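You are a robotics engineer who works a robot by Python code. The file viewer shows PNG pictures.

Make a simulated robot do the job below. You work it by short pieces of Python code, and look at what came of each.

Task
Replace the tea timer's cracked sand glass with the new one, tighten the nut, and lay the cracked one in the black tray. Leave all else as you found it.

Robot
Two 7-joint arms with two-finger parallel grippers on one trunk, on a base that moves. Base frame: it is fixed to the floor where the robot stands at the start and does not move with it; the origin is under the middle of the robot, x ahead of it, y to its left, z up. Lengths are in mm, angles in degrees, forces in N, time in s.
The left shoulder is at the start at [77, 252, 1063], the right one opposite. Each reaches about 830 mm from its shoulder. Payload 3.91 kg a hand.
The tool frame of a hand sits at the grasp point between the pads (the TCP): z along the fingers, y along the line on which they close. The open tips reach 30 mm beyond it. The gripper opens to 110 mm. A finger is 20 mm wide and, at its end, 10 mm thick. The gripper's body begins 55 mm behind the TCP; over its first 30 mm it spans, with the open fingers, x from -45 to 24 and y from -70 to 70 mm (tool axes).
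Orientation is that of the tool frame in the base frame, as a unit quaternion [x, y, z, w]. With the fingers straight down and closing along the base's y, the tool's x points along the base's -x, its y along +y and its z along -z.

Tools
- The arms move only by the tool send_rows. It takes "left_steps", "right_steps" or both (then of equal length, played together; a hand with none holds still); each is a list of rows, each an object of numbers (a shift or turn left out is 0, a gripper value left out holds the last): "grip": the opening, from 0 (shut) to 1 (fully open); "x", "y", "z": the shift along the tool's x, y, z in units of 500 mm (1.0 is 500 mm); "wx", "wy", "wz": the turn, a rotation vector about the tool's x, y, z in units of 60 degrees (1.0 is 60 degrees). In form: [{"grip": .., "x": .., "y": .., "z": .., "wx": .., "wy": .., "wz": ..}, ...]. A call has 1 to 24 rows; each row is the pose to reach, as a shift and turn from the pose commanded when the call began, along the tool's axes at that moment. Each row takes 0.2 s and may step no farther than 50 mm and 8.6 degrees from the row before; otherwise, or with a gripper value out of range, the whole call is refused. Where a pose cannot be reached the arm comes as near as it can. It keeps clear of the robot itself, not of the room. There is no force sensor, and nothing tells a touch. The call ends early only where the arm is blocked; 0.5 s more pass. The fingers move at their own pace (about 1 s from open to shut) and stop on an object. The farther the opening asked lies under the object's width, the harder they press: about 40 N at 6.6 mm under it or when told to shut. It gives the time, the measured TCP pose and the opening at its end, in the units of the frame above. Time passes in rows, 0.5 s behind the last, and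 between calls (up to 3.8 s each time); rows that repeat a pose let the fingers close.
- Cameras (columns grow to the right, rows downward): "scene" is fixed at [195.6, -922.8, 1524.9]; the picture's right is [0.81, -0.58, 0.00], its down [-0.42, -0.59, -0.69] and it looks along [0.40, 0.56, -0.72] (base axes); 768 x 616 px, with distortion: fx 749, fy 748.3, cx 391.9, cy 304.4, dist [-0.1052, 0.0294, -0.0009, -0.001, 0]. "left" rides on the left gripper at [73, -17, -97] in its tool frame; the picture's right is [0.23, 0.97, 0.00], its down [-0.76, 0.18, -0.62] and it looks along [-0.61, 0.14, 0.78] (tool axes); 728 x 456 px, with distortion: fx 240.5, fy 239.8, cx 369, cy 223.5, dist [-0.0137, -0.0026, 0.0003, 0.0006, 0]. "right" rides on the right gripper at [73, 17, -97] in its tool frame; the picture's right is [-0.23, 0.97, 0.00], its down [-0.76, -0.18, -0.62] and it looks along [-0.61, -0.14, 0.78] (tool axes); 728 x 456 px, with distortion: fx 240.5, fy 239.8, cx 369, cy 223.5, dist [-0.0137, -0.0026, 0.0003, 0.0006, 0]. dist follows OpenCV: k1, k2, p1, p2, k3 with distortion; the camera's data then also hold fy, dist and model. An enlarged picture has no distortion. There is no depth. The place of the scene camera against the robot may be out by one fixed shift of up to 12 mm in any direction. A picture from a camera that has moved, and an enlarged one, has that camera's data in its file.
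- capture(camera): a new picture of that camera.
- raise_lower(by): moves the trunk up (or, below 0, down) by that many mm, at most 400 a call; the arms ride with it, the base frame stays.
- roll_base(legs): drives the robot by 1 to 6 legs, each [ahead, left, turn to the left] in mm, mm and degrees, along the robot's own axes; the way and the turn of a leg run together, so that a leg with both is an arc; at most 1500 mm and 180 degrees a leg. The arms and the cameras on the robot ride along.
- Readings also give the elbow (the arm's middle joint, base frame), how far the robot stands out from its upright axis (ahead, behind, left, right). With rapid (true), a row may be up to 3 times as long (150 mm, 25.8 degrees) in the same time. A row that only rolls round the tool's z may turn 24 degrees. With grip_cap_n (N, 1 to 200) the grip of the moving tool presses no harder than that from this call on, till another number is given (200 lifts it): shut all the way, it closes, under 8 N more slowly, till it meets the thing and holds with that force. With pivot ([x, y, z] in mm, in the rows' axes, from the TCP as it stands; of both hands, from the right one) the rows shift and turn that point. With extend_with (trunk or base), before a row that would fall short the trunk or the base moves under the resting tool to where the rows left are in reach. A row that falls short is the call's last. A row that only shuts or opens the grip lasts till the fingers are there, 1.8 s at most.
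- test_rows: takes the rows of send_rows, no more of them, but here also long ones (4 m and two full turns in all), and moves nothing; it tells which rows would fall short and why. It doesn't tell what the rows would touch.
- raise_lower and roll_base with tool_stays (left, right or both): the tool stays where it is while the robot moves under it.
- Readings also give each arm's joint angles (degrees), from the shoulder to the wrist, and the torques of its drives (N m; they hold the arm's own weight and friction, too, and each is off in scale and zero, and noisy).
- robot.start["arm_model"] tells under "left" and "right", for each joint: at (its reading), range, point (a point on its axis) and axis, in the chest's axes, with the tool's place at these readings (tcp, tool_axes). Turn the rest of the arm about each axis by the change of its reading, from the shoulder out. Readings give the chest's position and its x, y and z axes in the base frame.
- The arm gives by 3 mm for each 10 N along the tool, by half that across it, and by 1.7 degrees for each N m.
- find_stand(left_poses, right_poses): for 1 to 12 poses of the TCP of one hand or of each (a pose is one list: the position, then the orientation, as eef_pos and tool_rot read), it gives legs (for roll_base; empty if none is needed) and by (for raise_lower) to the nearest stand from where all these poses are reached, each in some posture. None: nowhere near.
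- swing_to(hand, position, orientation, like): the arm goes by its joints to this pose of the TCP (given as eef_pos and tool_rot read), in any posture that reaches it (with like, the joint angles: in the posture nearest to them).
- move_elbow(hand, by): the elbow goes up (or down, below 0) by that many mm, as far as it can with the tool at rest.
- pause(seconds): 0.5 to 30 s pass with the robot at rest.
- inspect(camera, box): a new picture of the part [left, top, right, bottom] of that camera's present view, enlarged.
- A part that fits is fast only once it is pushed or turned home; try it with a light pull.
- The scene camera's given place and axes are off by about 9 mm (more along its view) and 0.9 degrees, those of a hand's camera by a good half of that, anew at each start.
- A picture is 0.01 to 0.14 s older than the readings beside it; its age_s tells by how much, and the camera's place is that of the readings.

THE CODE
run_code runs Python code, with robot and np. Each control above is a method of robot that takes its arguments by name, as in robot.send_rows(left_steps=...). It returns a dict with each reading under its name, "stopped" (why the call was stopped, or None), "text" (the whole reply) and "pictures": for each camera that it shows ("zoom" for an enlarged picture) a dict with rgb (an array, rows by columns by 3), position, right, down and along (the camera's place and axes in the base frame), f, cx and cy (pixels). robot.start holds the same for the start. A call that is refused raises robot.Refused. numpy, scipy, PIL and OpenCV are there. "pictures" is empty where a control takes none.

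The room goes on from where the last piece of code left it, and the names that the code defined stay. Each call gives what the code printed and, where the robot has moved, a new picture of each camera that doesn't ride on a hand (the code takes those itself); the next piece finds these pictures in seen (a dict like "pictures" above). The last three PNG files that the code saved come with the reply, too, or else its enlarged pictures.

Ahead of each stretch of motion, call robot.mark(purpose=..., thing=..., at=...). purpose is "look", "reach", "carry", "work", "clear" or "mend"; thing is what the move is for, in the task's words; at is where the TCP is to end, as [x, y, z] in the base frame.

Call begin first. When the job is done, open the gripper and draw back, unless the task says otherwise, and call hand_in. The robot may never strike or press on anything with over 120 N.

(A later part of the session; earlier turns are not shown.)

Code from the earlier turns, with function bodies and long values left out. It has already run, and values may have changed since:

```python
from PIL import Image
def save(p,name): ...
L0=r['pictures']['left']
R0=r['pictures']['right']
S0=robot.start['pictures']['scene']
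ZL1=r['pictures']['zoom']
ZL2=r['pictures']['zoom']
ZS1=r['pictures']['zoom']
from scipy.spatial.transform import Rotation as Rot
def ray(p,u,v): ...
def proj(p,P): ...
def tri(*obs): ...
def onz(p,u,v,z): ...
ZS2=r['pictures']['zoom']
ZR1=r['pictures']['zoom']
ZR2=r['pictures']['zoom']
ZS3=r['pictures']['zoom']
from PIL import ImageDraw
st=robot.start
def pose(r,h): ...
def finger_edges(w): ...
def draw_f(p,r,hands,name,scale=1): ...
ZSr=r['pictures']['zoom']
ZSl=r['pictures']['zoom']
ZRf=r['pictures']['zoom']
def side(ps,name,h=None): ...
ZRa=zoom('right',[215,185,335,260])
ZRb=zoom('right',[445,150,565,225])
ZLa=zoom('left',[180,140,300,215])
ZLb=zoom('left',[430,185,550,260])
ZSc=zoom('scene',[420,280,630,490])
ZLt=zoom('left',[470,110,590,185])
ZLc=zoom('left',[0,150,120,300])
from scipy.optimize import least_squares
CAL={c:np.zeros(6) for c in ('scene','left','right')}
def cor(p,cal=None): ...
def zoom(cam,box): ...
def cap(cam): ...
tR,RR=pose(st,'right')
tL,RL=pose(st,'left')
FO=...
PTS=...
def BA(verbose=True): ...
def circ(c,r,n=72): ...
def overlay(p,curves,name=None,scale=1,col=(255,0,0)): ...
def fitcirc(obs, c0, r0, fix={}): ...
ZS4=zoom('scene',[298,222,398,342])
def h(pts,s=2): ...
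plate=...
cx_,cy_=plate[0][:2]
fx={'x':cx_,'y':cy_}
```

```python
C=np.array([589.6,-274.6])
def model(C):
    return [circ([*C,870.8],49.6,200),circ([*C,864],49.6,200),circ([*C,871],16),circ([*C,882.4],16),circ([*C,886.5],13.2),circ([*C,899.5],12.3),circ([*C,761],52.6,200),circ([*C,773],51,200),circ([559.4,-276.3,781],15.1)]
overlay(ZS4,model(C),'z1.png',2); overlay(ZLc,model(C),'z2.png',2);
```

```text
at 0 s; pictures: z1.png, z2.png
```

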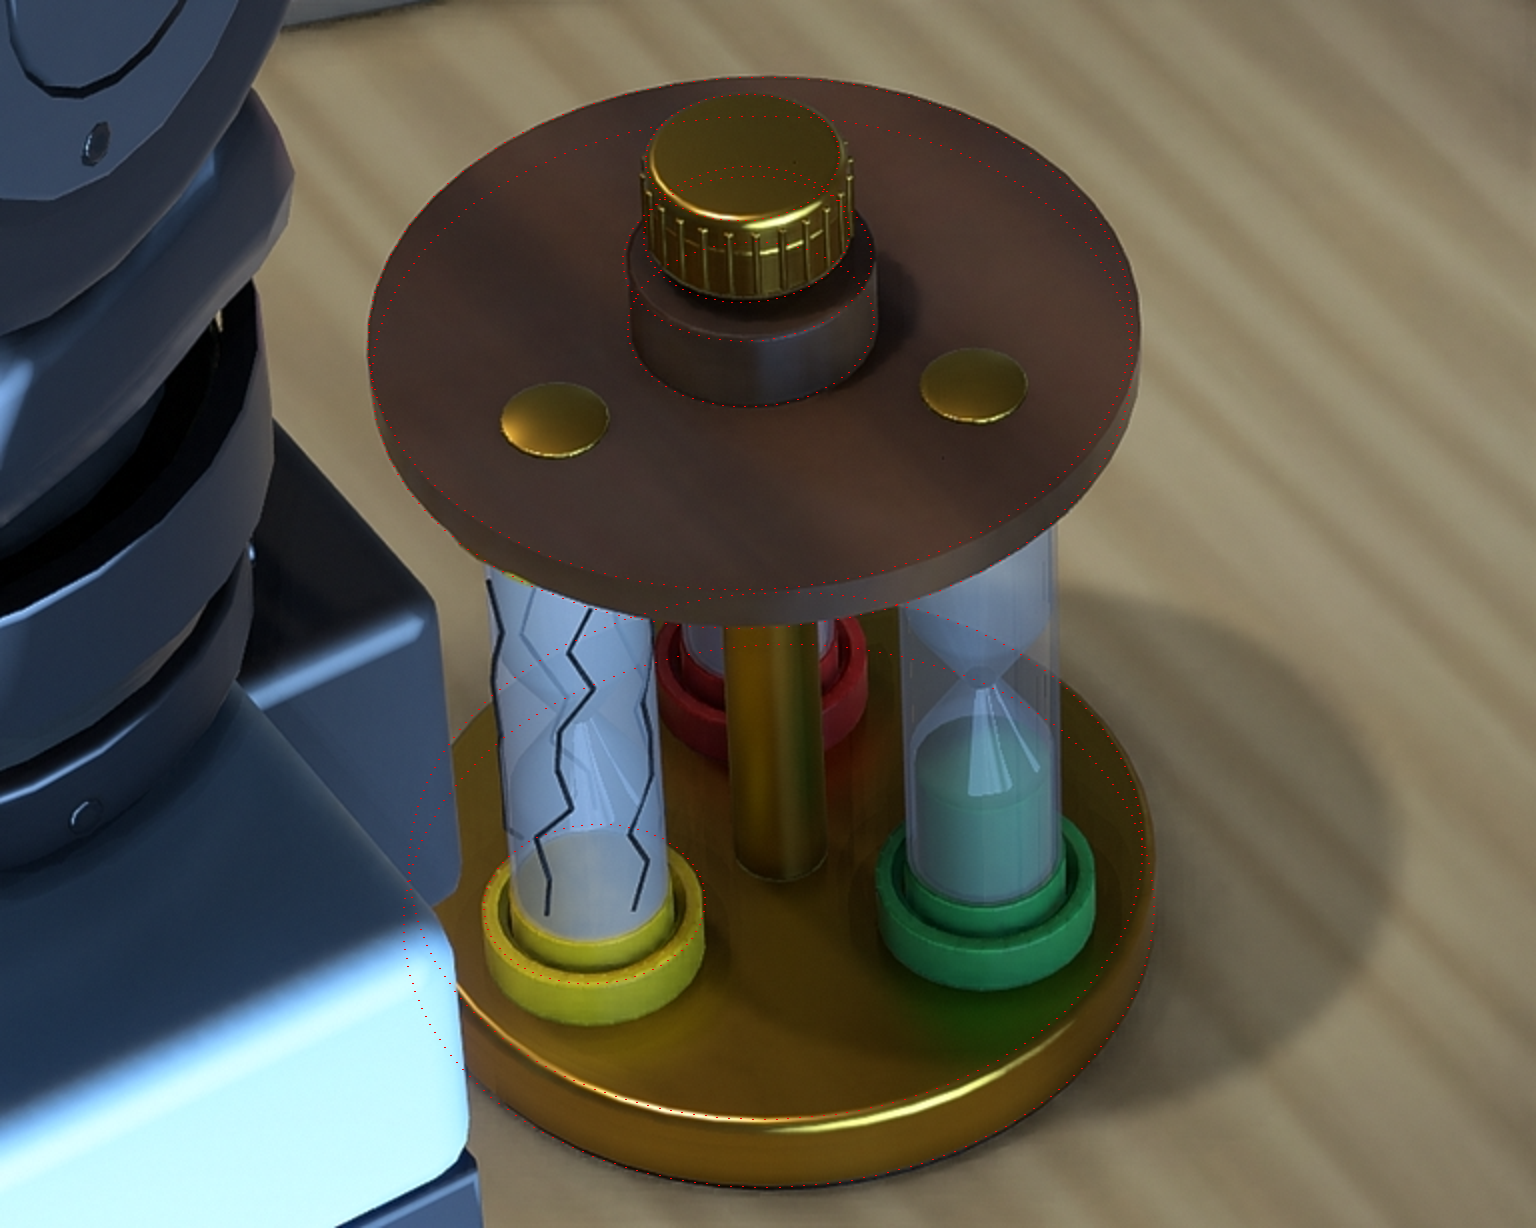

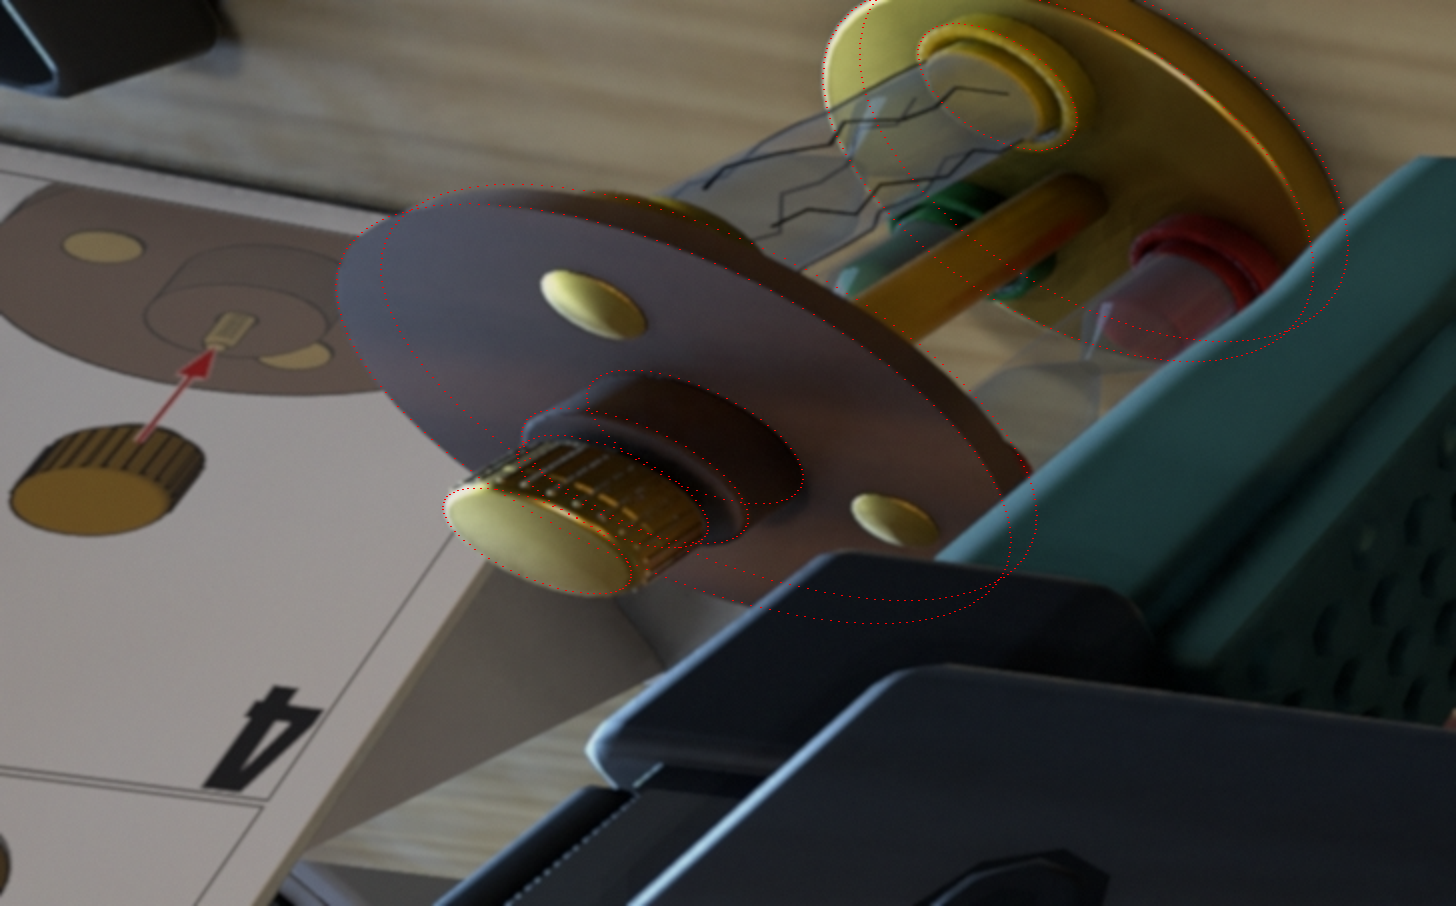

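```python
ZT=760.0
q=cor(ZS3)
print('tray rim')
for a,b in [((124,172),(452,134)),((410,56),(461,303)),((642,378),(197,324)),((335,523),(160,168))]:
    print(tri((q,*a),(cor(ZR2),*b)))
print('edge',[onz(cor(S0),u,v,ZT) for u,v in [(126,173),(258,385),(330,505),(403,610)]])
print('edge R',[onz(cor(R0),u,v,ZT) for u,v in [(178,178),(400,130),(700,80)]])
print('mat',[onz(cor(ZL1),u,v,764) for u,v in [(286,43),(546,176),(366,401),(147,320)]])
print('holder',onz(cor(ZL1),427,256,772))
print('cloths',[onz(cor(S0),u,v,ZT) for u,v in [(455,246),(415,200),(365,165),(455,156)]])
z=zoom('scene',[20,0,200,170]); draw_f(cor(z),st,['left'],'z1.png')
tl,Rl=pose(st,'left'); print(proj(cor(z),tl+Rl@np.array([73,-17,-97])))
z2=zoom('scene',[200,230,360,440]); draw_f(cor(z2),st,['right'],'z2.png')
```

```text
tray rim
(array([ 504. , -458.4,  793.1]), [1.7, 1.7])
(array([ 601.3, -465.5,  786.2]), [0.3, 0.3])
(array([ 584.9, -590.6,  787.9]), [0.6, 0.6])
(array([ 491.3, -579.2,  790.4]), [1.1, 1.1])
edge [array([443.9, 232.7, 760. ]), array([ 418.6, -320.7,  760. ]), array([ 404.8, -524. ,  760. ]), array([ 402.7, -673.3,  760. ])]
edge R [array([ 404. , -817.9,  760. ]), array([ 412.4, -462.5,  760. ]), array([433.3, -75.7, 760. ])]
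mat [array([514.9, -28.5, 764. ]), array([555.8, 101.6, 764. ]), array([739.2,  46.1, 764. ]), array([696.8, -85.6, 764. ])]
holder [610.8  55.2 772. ]
cloths [array([ 802.7, -249.3,  760. ]), array([ 819.2, -119.6,  760. ]), array([804.8,  11.5, 760. ]), array([954.6, -56. , 760. ])]
[[233.71 279.38]]
at 0 s; pictures: z1.png, z2.png
```

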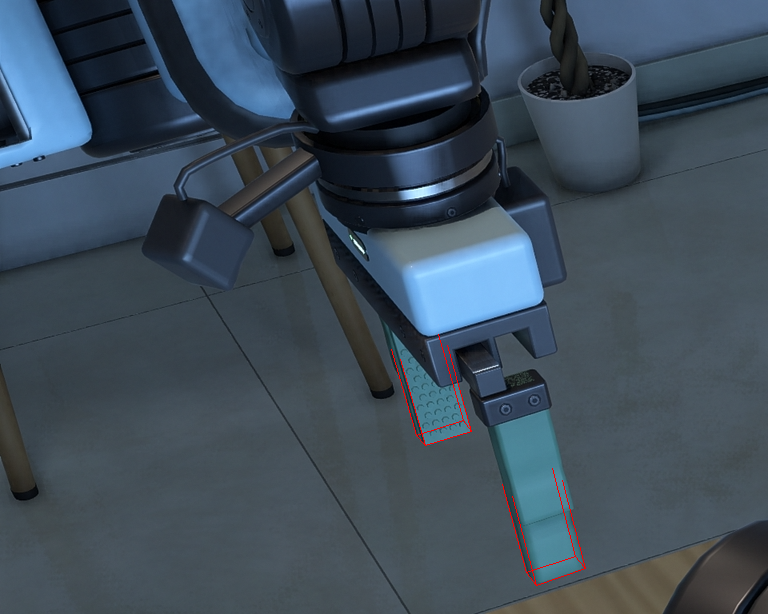

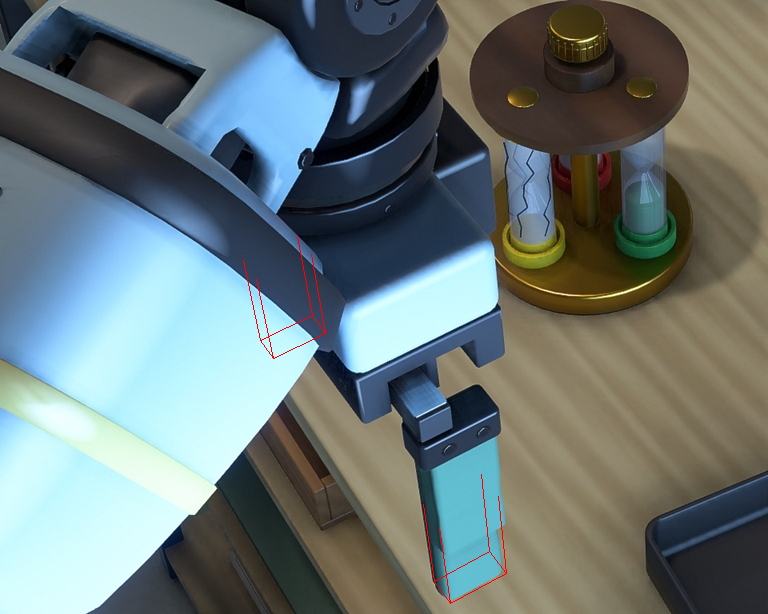

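```python
from scipy.spatial.transform import Slerp
AM=st['arm_model']
def FK(hd,q,rd):
    m=AM[hd]; R=np.eye(3); t=np.zeros(3); pts=[]
    for i in range(7):
        a=np.array(m['axis'][i]); a=a/np.linalg.norm(a); p=np.array(m['point'][i])
        pts.append(R@p+t)
        Ri=Rot.from_rotvec(a*np.radians(q[i]-m['at'][i])).as_matrix()
        t=R@(p-Ri@p)+t; R=R@Ri
    Cx=np.array(rd['chest axes']).T; c=np.array(rd['chest position'])
    return Cx@(R@np.array(m['tcp'])+t)+c, Cx@R@np.array(m['tool_axes']).T,[Cx@p+c for p in pts]
def IK(hd,P,R,q0,rd,w=0.02):
    rg=np.array(AM[hd]['range'])
    def res(q):
        p,Rq,_=FK(hd,q,rd)
        return np.concatenate([p-P,Rot.from_matrix(R.T@Rq).as_rotvec()*200,w*(q-q0)])
    s=least_squares(res,np.clip(q0,rg[:,0]+.01,rg[:,1]-.01),bounds=(rg[:,0],rg[:,1]))
    return s.x,np.linalg.norm(s.fun[:6])
def Rdown(yaw):  # tool straight down, tool x at azimuth yaw
    c,s=np.cos(np.radians(yaw)),np.sin(np.radians(yaw)); x=np.array([c,s,0]); z=np.array([0,0,-1.]); return np.stack([x,np.cross(z,x),z],1)
def Rside(head,al,up=True): # fingers point along azimuth head, al deg below level
    d=np.array([np.cos(np.radians(head)),np.sin(np.radians(head)),0]); a=np.radians(al)
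    z=d*np.cos(a)-np.array([0,0,1])*np.sin(a); x=(d*np.sin(a)+np.array([0,0,1])*np.cos(a))*(1 if up else -1)
    return np.stack([x,np.cross(z,x),z],1)
def rel(P0,R0,P,R,g=None):
    d=R0.T@(P-P0)/500; w=np.degrees(Rot.from_matrix(R0.T@R).as_rotvec())/60
    r=dict(x=float(d[0]),y=float(d[1]),z=float(d[2]),wx=float(w[0]),wy=float(w[1]),wz=float(w[2]))
    if g is not None: r['grip']=float(np.clip(g/110,0,1))
    return r
def seg(P0,R0,P1,R1,n):
    sl=Slerp([0,1],Rot.from_matrix([R0,R1]))
    return [(P0+(P1-P0)*k/n,sl(k/n).as_matrix()) for k in range(1,n+1)]
CMD={'left':pose(st,'left'),'right':pose(st,'right')}
LAST=st
C=np.array([589.9,-274.8])
for head in (-60,-50,-40,-30):
    R=Rside(head,28); P=np.array([*C,770.5])-22*R[:,2]
    q=np.array(st['left_joint angles']); log=[]
    for Pk,Rk in seg(*CMD['left'],P,R,20):
        q,e=IK('left',Pk,Rk,q,st); log.append(e)
    print(head,q.round(0),np.round(max(log),1),FK('left',q,st)[2][3].round(0))
    r=robot.test_rows(left_steps=[rel(*CMD['left'],P,R)]); print(r['text'])
```

```text
-60 [ 78. -17. -55.  58.  35. -36. 172.] 0.0 [309. 133. 857.]
every row is in reach
-50 [ 67. -23. -41.  62.  16. -39. 172.] 11.5 [265. 104. 832.]
left hand would fall short: row 1 (row 1: the arm would meet the robot's body; short by 24.0 mm and 9.0 degrees; another posture of the arm reaches the last pose; with extend_with the robot looks for a place from which the rows are in reach)
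-40 [ 63. -23. -39.  65.  11. -38. 172.] 41.8 [248. 105. 818.]
left hand would fall short: row 1 (row 1: the arm would meet the robot's body; short by 50.0 mm and 20.0 degrees; another posture of the arm reaches the last pose; with extend_with the robot looks for a place from which the rows are in reach)
-30 [ 59. -23. -37.  68.   8. -36. 172.] 72.4 [232. 105. 807.]
left hand would fall short: row 1 (row 1: the arm would meet the robot's body; short by 72.0 mm and 30.0 degrees; no clear posture reaches the last pose from here; it does with the base -71.0 mm ahead and -71.0 to the left; it does with the tool turned by [-10.0, -7.0, -9.0] degrees about the base axes; with extend_with the robot looks for a place from which the rows are in reach)
at 0 s; pictures: scene
```

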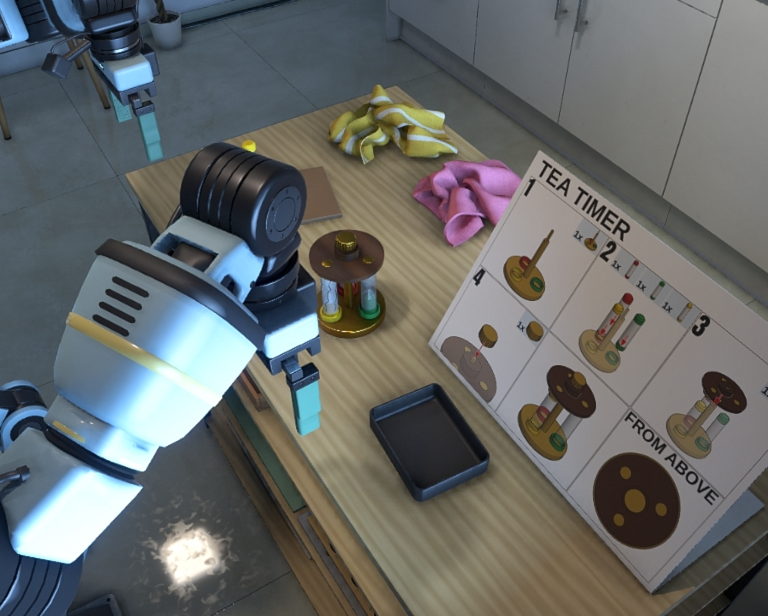

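```python
def best(hd,P,R,rd,n=30,seed=0):
    rg=np.array(AM[hd]['range']); mid=rg.mean(1); half=(rg[:,1]-rg[:,0])/2
    rs=np.random.RandomState(seed); out=[]
    for i in range(n):
        q0=mid+half*rs.uniform(-.8,.8,7)
        q,e=IK(hd,P,R,q0,rd,w=0.003)
        if e<1:
            m=np.min(half-np.abs(q-mid)); out.append((round(m),q.round(0),FK(hd,q,rd)[2][3].round(0)))
    out.sort(key=lambda a:-a[0]); return out
for head in (-60,-70,-80):
    R=Rside(head,28); P=np.array([*C,770.5])-22*R[:,2]
    q=np.array(st['left_joint angles']); log=[]
    for Pk,Rk in seg(*CMD['left'],P,R,20):
        q,e=IK('left',Pk,Rk,q,st); log.append(e)
    print(head,q.round(0),np.round(max(log),1),FK('left',q,st)[2][3].round(0))
    for o in best('left',P,R,st)[:5]: print('   ',o)
    P2=np.array([*C,883])-22*R[:,2]
    r=robot.test_rows(left_steps=[rel(*CMD['left'],P,R),rel(*CMD['left'],P2,R),rel(*CMD['left'],P2+[0,0,60],R)]); print(r['text'])
# right: roll range above the nut
Pn=np.array([*C,917.])
q=np.array(st['right_joint angles'])
for Pk,Rk in seg(*CMD['right'],Pn,Rdown(180),10): q,e=IK('right',Pk,Rk,q,st)
print(q.round(0),e,FK('right',q,st)[2][3].round(0))
```

```text
-60 [ 78. -17. -55.  58.  35. -36. 172.] 0.0 [309. 133. 857.]
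    (12, array([ 102.,  -11.,  -98.,   58., -140.,   18.,   39.]), array([376., 160., 949.]))
    (12, array([  92.,  -11.,  -80.,   58., -138.,   26.,   17.]), array([354., 159., 905.]))
    (11, array([  93.,  -11.,  -83.,   58.,   42.,  -24., -161.]), array([358., 160., 911.]))
    (9, array([ 113.,  -14., -117.,   58.,   20.,  -12.,  -99.]), array([ 385.,  144., 1000.]))
    (9, array([ 113.,  -14., -118.,   58.,   19.,  -12.,  -97.]), array([ 385.,  143., 1002.]))
left hand would fall short: row 2, 3 (row 2: the arm would meet the robot's body; short by 56.0 mm and 0.0 degrees; another posture of the arm reaches the last pose; with extend_with the robot looks for a place from which the rows are in reach)
-70 [ 83. -16. -57.  51.  60. -35. 150.] 0.0 [328. 137. 877.]
    (12, array([  95.,  -11.,  -82.,   51., -102.,   23.,  -20.]), array([362., 158., 920.]))
    (12, array([ 97., -11., -86.,  51., -98.,  20., -19.]), array([367., 159., 929.]))
    (11, array([ 105.,  -12., -101.,   51.,  -81.,   12.,  -19.]), array([379., 157., 962.]))
    (11, array([ 96., -11., -84.,  51.,  80., -21., 161.]), array([365., 158., 925.]))
    (10, array([  89.,  -13.,  -70.,   51., -111.,   29.,  -24.]), array([347., 151., 897.]))
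every row is in reach
-80 [ 87. -18. -54.  40.  79. -41. 125.] 0.0 [337. 123. 900.]
    (9, array([ 98., -14., -85.,  40., -64.,  29., -58.]), array([365., 141., 938.]))
    (9, array([103., -14., -97.,  40., -45.,  25., -64.]), array([372., 140., 957.]))
    (9, array([ 99., -14., -88.,  40., -60.,  28., -59.]), array([367., 141., 943.]))
    (9, array([ 97., -14., -82.,  40., -68.,  30., -57.]), array([363., 140., 935.]))
    (9, array([102., -14., -94.,  40., -51.,  26., -62.]), array([370., 141., 952.]))
every row is in reach
[ 107.   38.  -57.   84. -106.  111. -141.] 0.001363467795536856 [ 348. -437. 1005.]
at 0 s; pictures: scene
```

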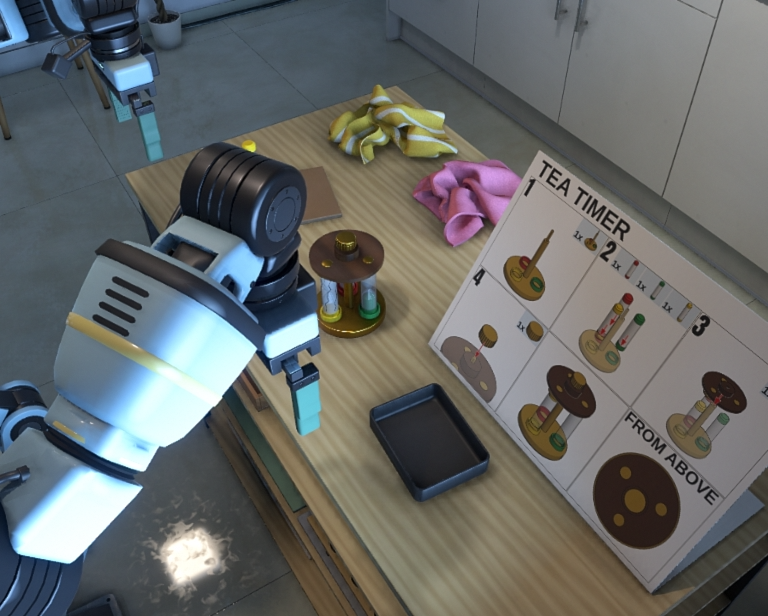

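```python
Pn=np.array([*C,917.])
def T(hd,poses):
    r=robot.test_rows(**{hd+'_steps':[rel(*CMD[hd],P,R) for P,R in poses]}); print(r['text'])
# yaw falls = clockwise from above
T('right',[(Pn+[-100,-100,70],Rdown(110)),(Pn+[0,0,50],Rdown(40)),(Pn+[0,0,20],Rdown(-50)),(Pn,Rdown(-110)),(Pn,Rdown(-20)),(Pn,Rdown(70)),(Pn,Rdown(160)),(Pn,Rdown(195))])
T('right',[(Pn,Rdown(90)),(Pn,Rdown(0)),(Pn,Rdown(-90)),(Pn,Rdown(-110)),(Pn,Rdown(-120)),(Pn,Rdown(-130)),(Pn,Rdown(-140))])
G=np.array([559.3,-276.2,830]); N=np.array([610,55,830.]); TR=np.array([545,-523,790.])
for up in (True,False):
  for al in (30,45):
    print(up,al)
    for nm,P,R in (('cracked',G,Rside(0,al,up)),('cracked20',G,Rside(20,al,up)),('new',N,Rside(35,al,up)),('tray+',TR,Rside(84,al+90,up)),('tray-',TR,Rside(-96,al+90,up))):
        b=best('right',P,R,st,n=12); print('  ',nm,b[0] if b else None)
```

```text
right hand would fall short: row 3, 4, 5, 6 (row 3: joint 7 at its end (1 is at the shoulder); short by 10.0 mm and 96.0 degrees; another posture of the arm reaches the last pose; with extend_with the robot looks for a place from which the rows are in reach)
right hand would fall short: row 2, 3, 4, 5, 6, 7 (row 2: joint 7 at its end (1 is at the shoulder); short by 2.0 mm and 146.0 degrees; another posture of the arm reaches the last pose; with extend_with the robot looks for a place from which the rows are in reach)
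True 30
   cracked (19, array([  62.,   55.,  -46.,  125.,    8.,  -66., -117.]), array([ 198., -512.,  892.]))
   cracked20 (23, array([  71.,   67.,  -56.,  121.,   24.,  -39., -128.]), array([ 185., -548.,  952.]))
   new (41, array([  95.,   18.,  -80.,   96.,   19.,  -50., -124.]), array([ 367., -329.,  920.]))
   tray+ (19, array([ 104.,   59.,  -82.,   82., -124.,   96.,  -60.]), array([ 265., -521., 1006.]))
   tray- (33, array([106.,  64., -85.,  54., -60.,  82.,  81.]), array([ 244., -537., 1018.]))
True 45
   cracked (22, array([  76.,   56.,  -53.,  122.,   30.,  -74., -122.]), array([ 231., -513.,  925.]))
   cracked20 (25, array([  58.,   50.,  -27.,  119., -137.,   68.,   22.]), array([ 197., -499.,  874.]))
   new (38, array([ 107.,   15.,  -88.,   91.,   42.,  -56., -129.]), array([ 394., -311.,  980.]))
   tray+ (22, array([ 70.,  -1.,  26.,  82., -59., -93.,  56.]), array([ 301., -259.,  817.]))
   tray- (24, array([101.,  58., -81.,  38., -47.,  91.,  69.]), array([ 264., -520.,  997.]))
False 30
   cracked (19, array([ 42.,  28., -13., 125.,   7., -70.,  27.]), array([ 155., -401.,  775.]))
   cracked20 (23, array([ 47.,  51., -23., 121.,  33., -49.,  25.]), array([ 157., -505.,  861.]))
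   new (32, array([ 73.,   9., -52.,  96.,  15., -58.,  26.]), array([ 309., -280.,  826.]))
   tray+ (26, array([ 118.,   58., -103.,   82., -115.,   89.,  124.]), array([ 274., -520., 1043.]))
   tray- (32, array([102.,  63., -78.,  54., -64.,  83., -98.]), array([ 242., -536., 1010.]))
False 45
   cracked (22, array([ 53.,  32., -18., 122.,  19., -87.,  30.]), array([ 203., -419.,  804.]))
   cracked20 (25, array([ 58.,  50., -27., 119.,  43., -68.,  22.]), array([ 196., -498.,  872.]))
   new (25, array([ 106.,   15.,  -86.,   91., -139.,   57., -130.]), array([ 391., -311.,  972.]))
   tray+ (15, array([  74.,   -8.,   36.,   82.,  -68.,  -86., -127.]), array([ 316., -223.,  833.]))
   tray- (24, array([ 100.,   58.,  -78.,   38.,  -48.,   91., -110.]), array([ 264., -520.,  995.]))
at 0 s; pictures: scene
```

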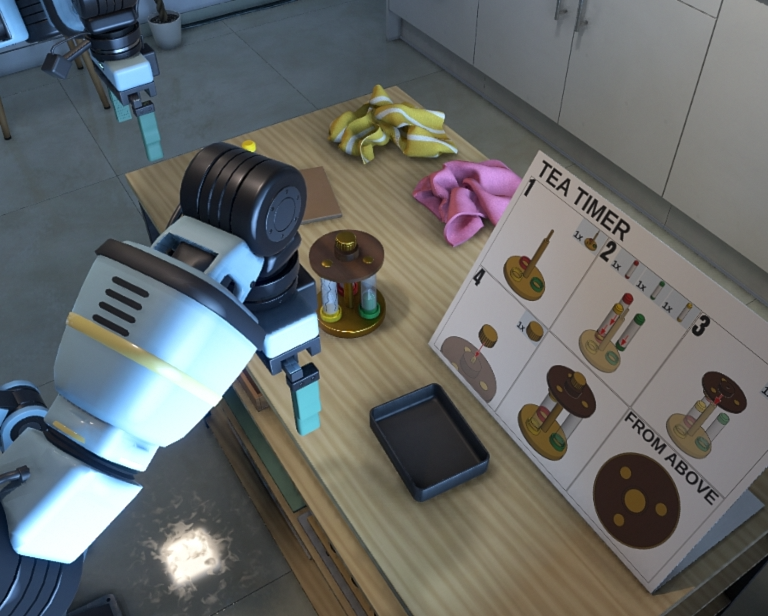

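```python
def rows_of(hd,poses):
    P0,R0=CMD[hd]; out=[]; prev=np.zeros(3)
    for ps in poses:
        P,R=ps[0],ps[1]; g=ps[2] if len(ps)>2 else None
        r=rel(P0,R0,np.array(P,float),R,g); w=np.array([r['wx'],r['wy'],r['wz']])*60; n=np.linalg.norm(w)
        if n>1e-6:
            w=min([w/n*(n+360*k) for k in (-2,-1,0,1)],key=lambda a:np.linalg.norm(a-prev))
        elif np.linalg.norm(prev)>180: w=prev/np.linalg.norm(prev)*360
        prev=w; r.update(wx=float(w[0]/60),wy=float(w[1]/60),wz=float(w[2]/60)); out.append(r)
    return out
def T(hd,poses):
    r=robot.test_rows(**{hd+'_steps':rows_of(hd,poses)}); print(r['text'])
T('right',[(Pn,Rdown(y)) for y in (90,0,-90,-110,-120,-130,-140)])
T('right',[(Pn+[-100,-100,70],Rdown(110)),(Pn+[0,0,50],Rdown(40)),(Pn+[0,0,20],Rdown(-50)),(Pn,Rdown(-110)),(Pn,Rdown(-20)),(Pn,Rdown(70)),(Pn,Rdown(160)),(Pn,Rdown(195)),(Pn,Rdown(205)),(Pn,Rdown(215))])
```

```text
every row is in reach
every row is in reach
at 0 s; pictures: scene
```

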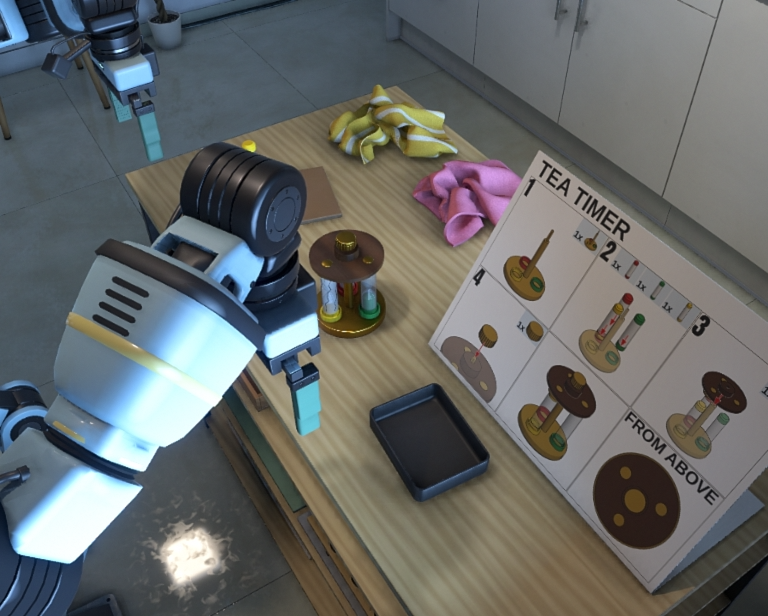

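```python
LOG=[]
def show(r,hands=('left','right')):
    print('t',r.get('time_s'),'stopped',r['stopped'])
    for hd in hands:
        t,R=pose(r,hd); P0,R0=CMD[hd]
        print(hd,t,'err',(t-P0).round(1),'rot err',np.degrees(Rot.from_matrix(R@R0.T).as_rotvec()).round(2),'w',r[hd+'_width'],'\n   q',r[hd+'_joint angles'],'tq',r[hd+'_joint torques'],'elb',r[hd+'_elbow'])
    print('chest',r['chest position'])
def go(left=None,right=None,quiet=False,**kw):
    global LAST
    a={}
    if left is not None: a['left_steps']=rows_of('left',left)
    if right is not None: a['right_steps']=rows_of('right',right)
    r=robot.send_rows(**a,**kw)
    if left is not None: CMD['left']=(np.array(left[-1][0],float),left[-1][1])
    if right is not None: CMD['right']=(np.array(right[-1][0],float),right[-1][1])
    LAST=r; LOG.append(r)
    if r['stopped'] or 'short' in r['text']: print(r['text'])
    if not quiet: show(r)
    return r
def ease(n,a=0.25):
    # trapezoid speed profile, n samples ending in 1
    t=np.arange(1,n+1)/n; v=1/(1-a)
    return np.where(t<a,v*t*t/(2*a),np.where(t>1-a,1-v*(1-t)**2/(2*a),v*(t-a/2)))
def line(P0,R0,P1,R1,n,g0=None,g1=None,a=0.15):
    sl=Slerp([0,1],Rot.from_matrix([R0,R1])); out=[]
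    for s in np.clip(ease(n,a),0,1):
        out.append((P0+(np.array(P1)-P0)*s,sl(s).as_matrix(),None if g1 is None else g0+(g1-g0)*s))
    return out
RB=Rside(-70,28); PB=np.array([*C,770.5])-22*RB[:,2]
n=22
Lp=line(*CMD['left'],PB-70*RB[:,2],RB,n)
Rp=line(*CMD['right'],np.array([*C,975.]),Rdown(25),n,110,56)
T('left',Lp); T('right',Rp)
robot.mark(purpose='reach',thing="tea timer's base (left hand) and nut (right hand)",at=[*C,917])
r=go(Lp,Rp)
L1=cap('left'); R1=cap('right'); st1=r
save(L1,'l.png'); save(R1,'r.png')
```

```text
every row is in reach
every row is in reach
t 4.9 stopped None
left [ 562.1 -199.2  812.1] err [-0.  -0.7 -1.6] rot err [-0.06  0.09  0.08] w 110.1 
   q [83.3, -1.1, -63.1, 75.3, 55.5, -39.8, 167.9] tq [16.1, -5.97, 4.85, 5.56, 0.18, 0.91, 0.05] elb [341.8, 219.9, 864.1]
right [ 589.1 -273.8  975.5] err [-0.8  1.   0.5] rot err [-0.47  0.01  0.18] w 56.2 
   q [127.6, 41.1, -80.7, 82.0, -88.0, 103.4, 16.4] tq [19.42, -0.07, 8.24, -0.2, -0.05, -0.2, -0.19] elb [344.4, -448.1, 1089.9]
chest [58.6, -0.1, 1074.0]
at 5 s; pictures: scene, l.png, r.png
```

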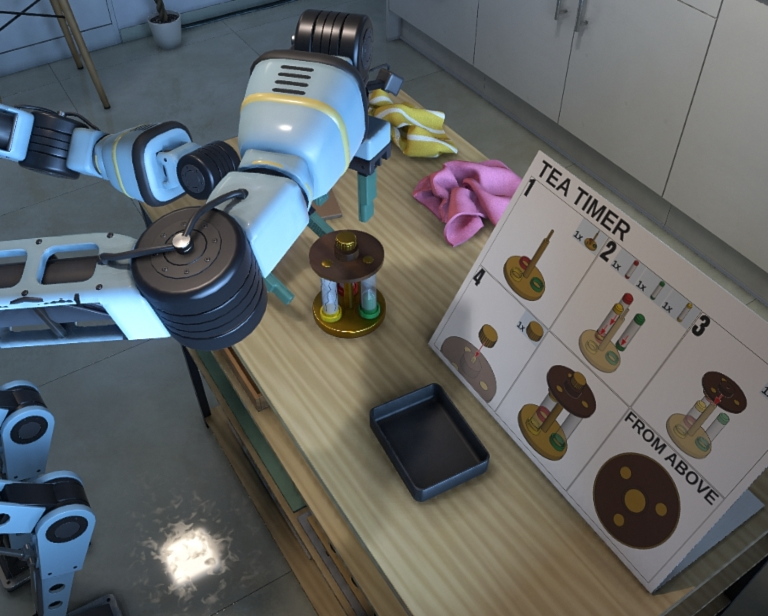

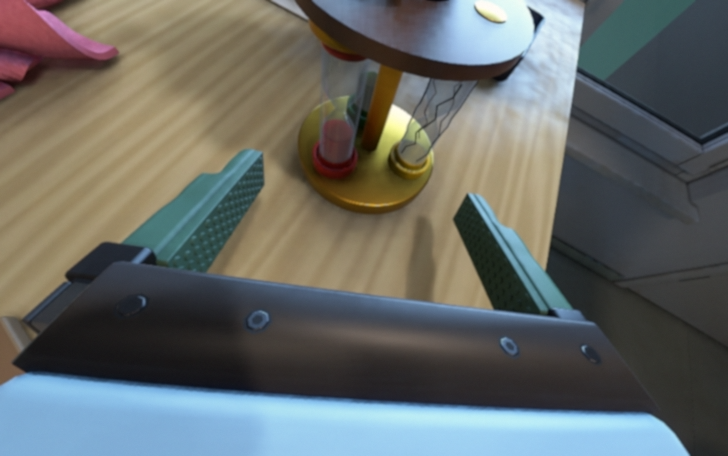

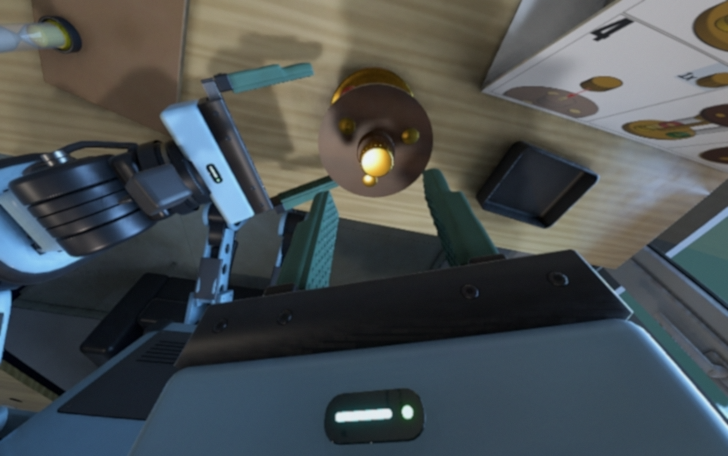

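```python
ZL3=zoom('left',[260,70,480,220]); ZR3=zoom('right',[280,60,480,205]); ZS5=zoom('scene',[290,180,410,342])
overlay(ZL3,model(C),'z1.png',2); overlay(ZR3,model(C),'z2.png',2)
draw_f(cor(ZS5),st1,['left','right'],'z3.png')
```

```text
at 5 s; pictures: z1.png, z2.png, z3.png
```

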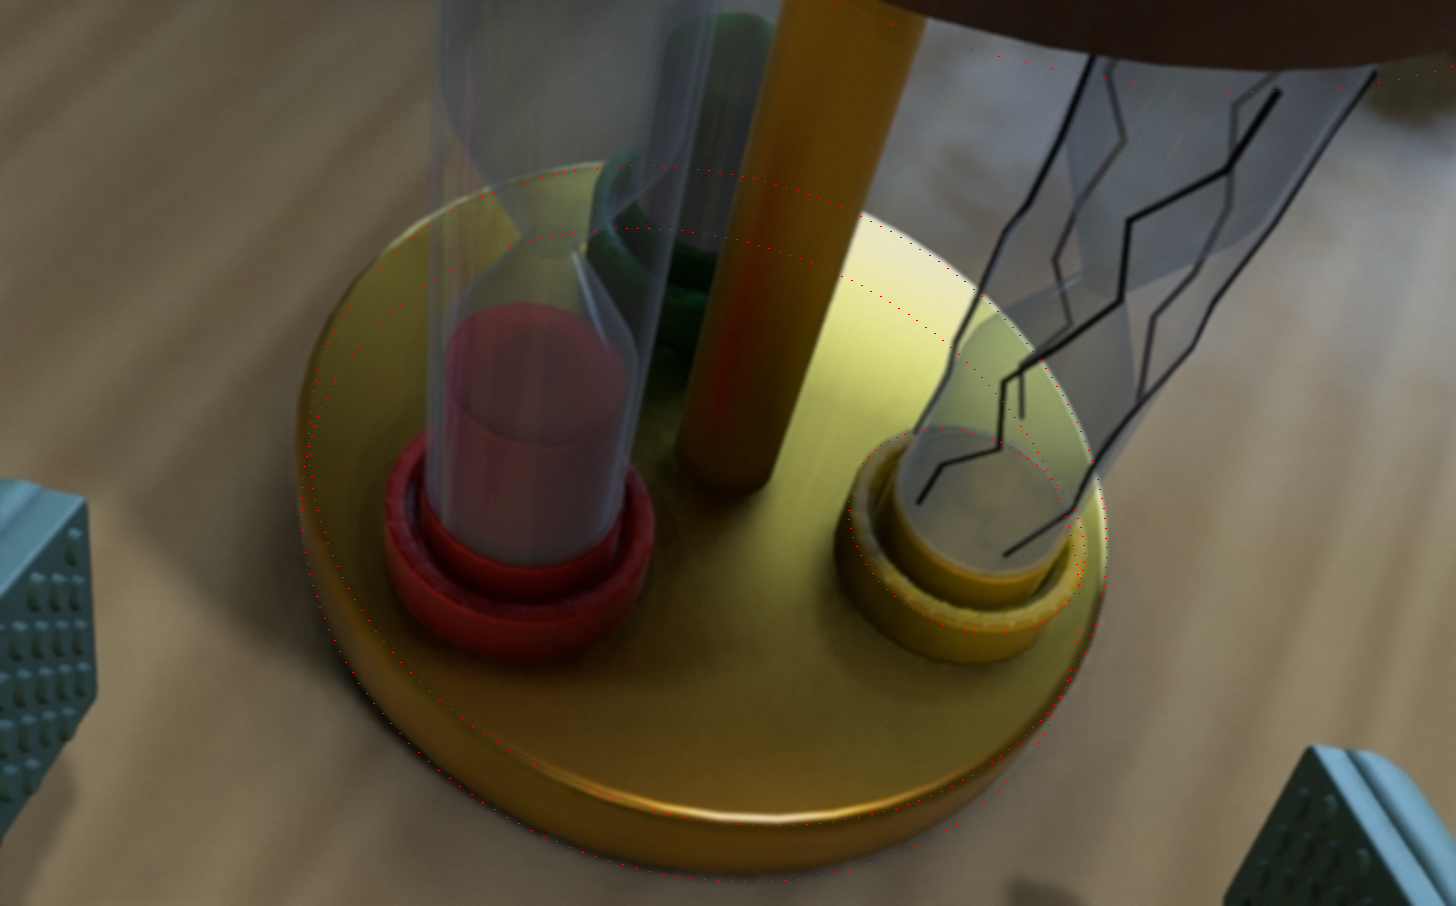

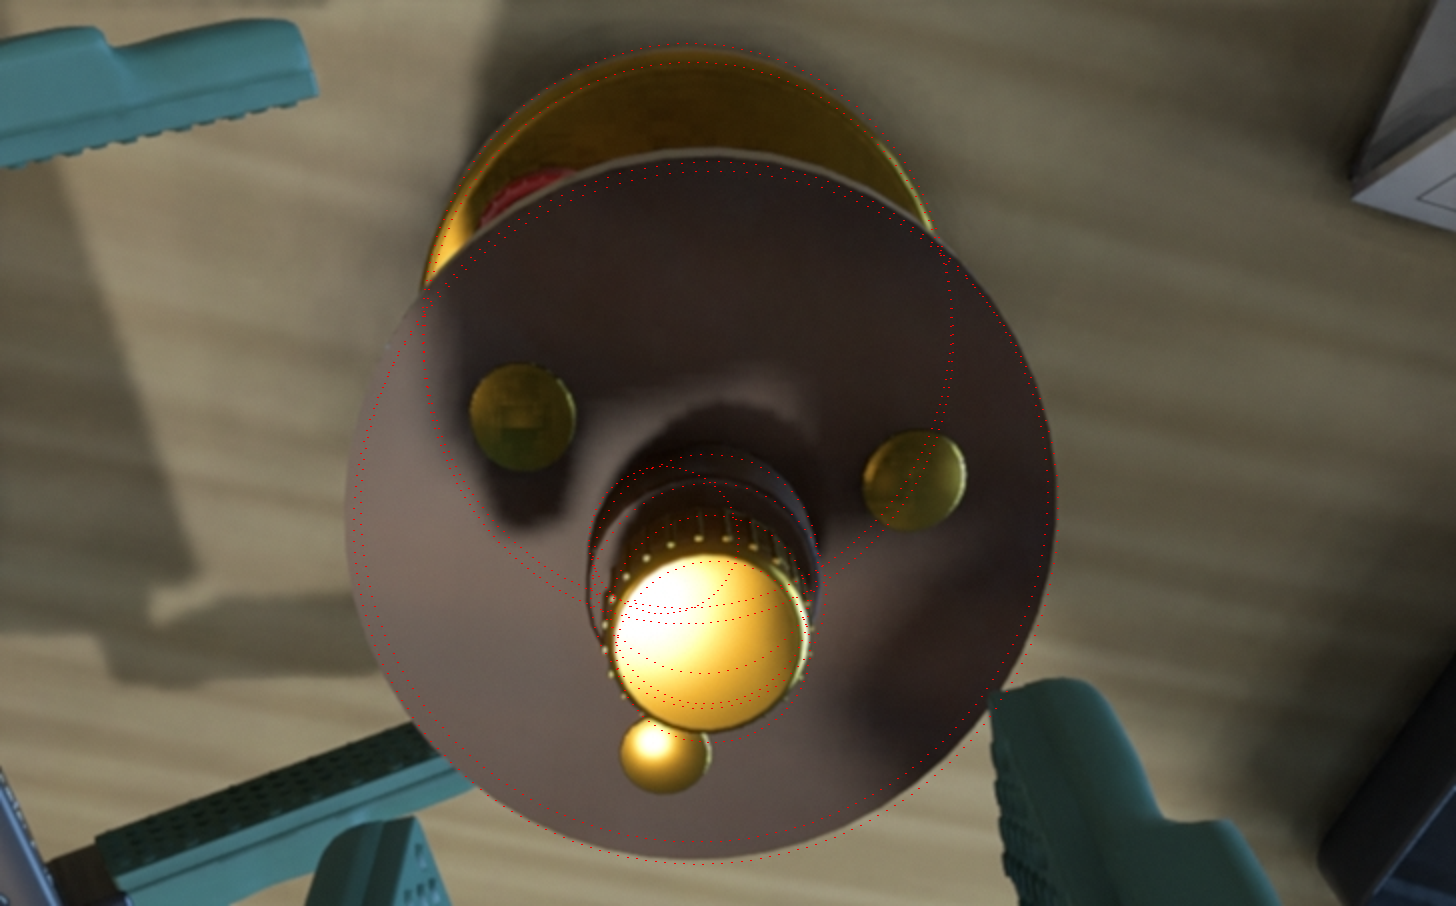

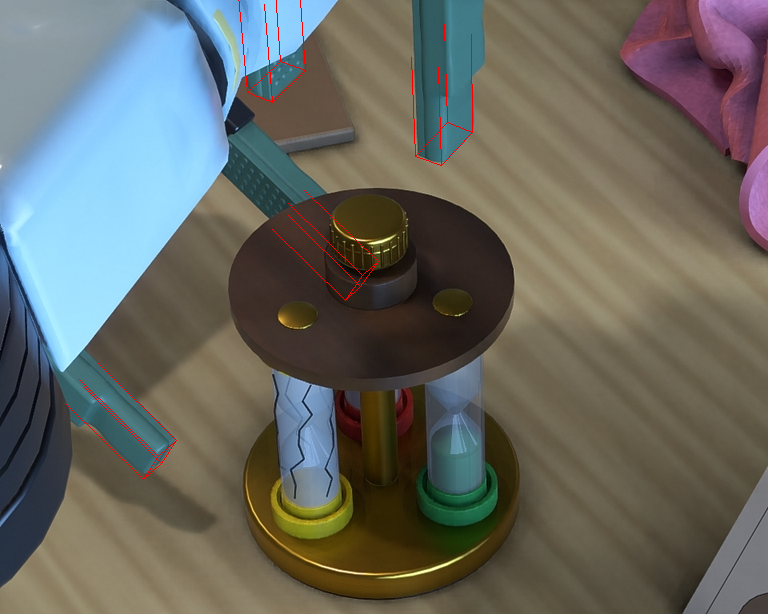

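```python
from scipy.ndimage import map_coordinates, gaussian_filter
def edges(p,c,r,arcs,win=7,step=4,minG=2.0,sig=1.2):
    q=cor(p); im=gaussian_filter(p['rgb'].astype(float),(sig,sig,0)); H,W=im.shape[:2]; out=[]
    for a0,a1 in arcs:
        for a in np.radians(np.arange(a0,a1,step)):
            f=lambda a: proj(q,[c[0]+r*np.cos(a),c[1]+r*np.sin(a),c[2]])[0]
            u=f(a); t=f(a+.01)-u; t/=np.linalg.norm(t); n=np.array([t[1],-t[0]])
            s=np.arange(-win,win+.01,.25); 
            if not(win+2<u[0]<W-win-2 and win+2<u[1]<H-win-2): continue
            prof=0
            for k in (-2,-1,0,1,2):
                X=u+k*t+s[:,None]*n
                prof=prof+np.stack([map_coordinates(im[...,ch],[X[:,1],X[:,0]],order=3 if False else 1) for ch in range(3)],1)/5
            g=np.linalg.norm(prof[4:]-prof[:-4],axis=1); i=g.argmax()
            if g[i]>minG and 0<i<len(g)-1:
                m=g>0.7*g[i]; lo=i
                while lo>0 and m[lo-1]: lo-=1
                hi=i
                while hi<len(g)-1 and m[hi+1]: hi+=1
                ss=(s[2:-2][lo:hi+1]*g[lo:hi+1]).sum()/g[lo:hi+1].sum()
                out.append(u+ss*n)
    return np.array(out)
def camaz(p,c): v=cor(p)['position'][:2]-np.array(c[:2]); return np.degrees(np.arctan2(v[1],v[0]))
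def showpts(p,pts,scale=1):
    im=Image.fromarray(p['rgb']).resize((p['rgb'].shape[1]*scale,p['rgb'].shape[0]*scale),Image.BICUBIC); d=ImageDraw.Draw(im)
    for u,v in pts: 
        u=(u+.5)*scale-.5; v=(v+.5)*scale-.5; d.ellipse([u-1,v-1,u+1,v+1],fill=(255,0,0))
    return np.array(im)
ZL4=zoom('left',[280,0,550,120])
ED=[]
def addE(p,name,c,r,arcs,**k):
    az=camaz(p,c); e=edges(p,c,r,[(az+a,az+b) for a,b in arcs],**k); ED.append((p,name,e)); return e
PT,PBt,BB=[*C,870.8],[*C,864.3],[*C,761]
addE(ZS5,'pt',PT,49.6,[(100,260)],win=4); addE(ZS5,'pb',PBt,49.6,[(-75,75)],win=4); addE(ZS5,'bb',BB,52.2,[(-60,70)],win=4)
addE(ZR3,'pt',PT,49.6,[(90,270)],win=7); addE(ZR3,'pb',PBt,49.6,[(-40,40)],win=7); addE(ZR3,'bb',BB,52.2,[(-60,60)],win=5)
addE(ZL3,'bb',BB,52.2,[(-60,60)],win=6); addE(ZL4,'pb',PBt,49.6,[(-50,50)],win=9); addE(ZL4,'pt',PT,49.6,[(-100,-70),(70,100)],win=9)
addE(ZLc,'pt',PT,49.6,[(-170,-95),(95,140)],win=5); addE(ZLc,'bb',BB,52.2,[(-60,60)],win=5)
def allpts(p): return np.concatenate([e for q,n,e in ED if q is p and len(e)])
Image.fromarray(np.concatenate([showpts(ZR3,allpts(ZR3)),showpts(ZL3,allpts(ZL3))],0)).save('z1.png')
Image.fromarray(np.concatenate([showpts(ZL4,allpts(ZL4)),showpts(ZLc,allpts(ZLc))],0)).save('z2.png')
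Image.fromarray(showpts(ZS5,allpts(ZS5))).save('z3.png')
```

```text
at 5 s; pictures: z1.png, z2.png, z3.png
```

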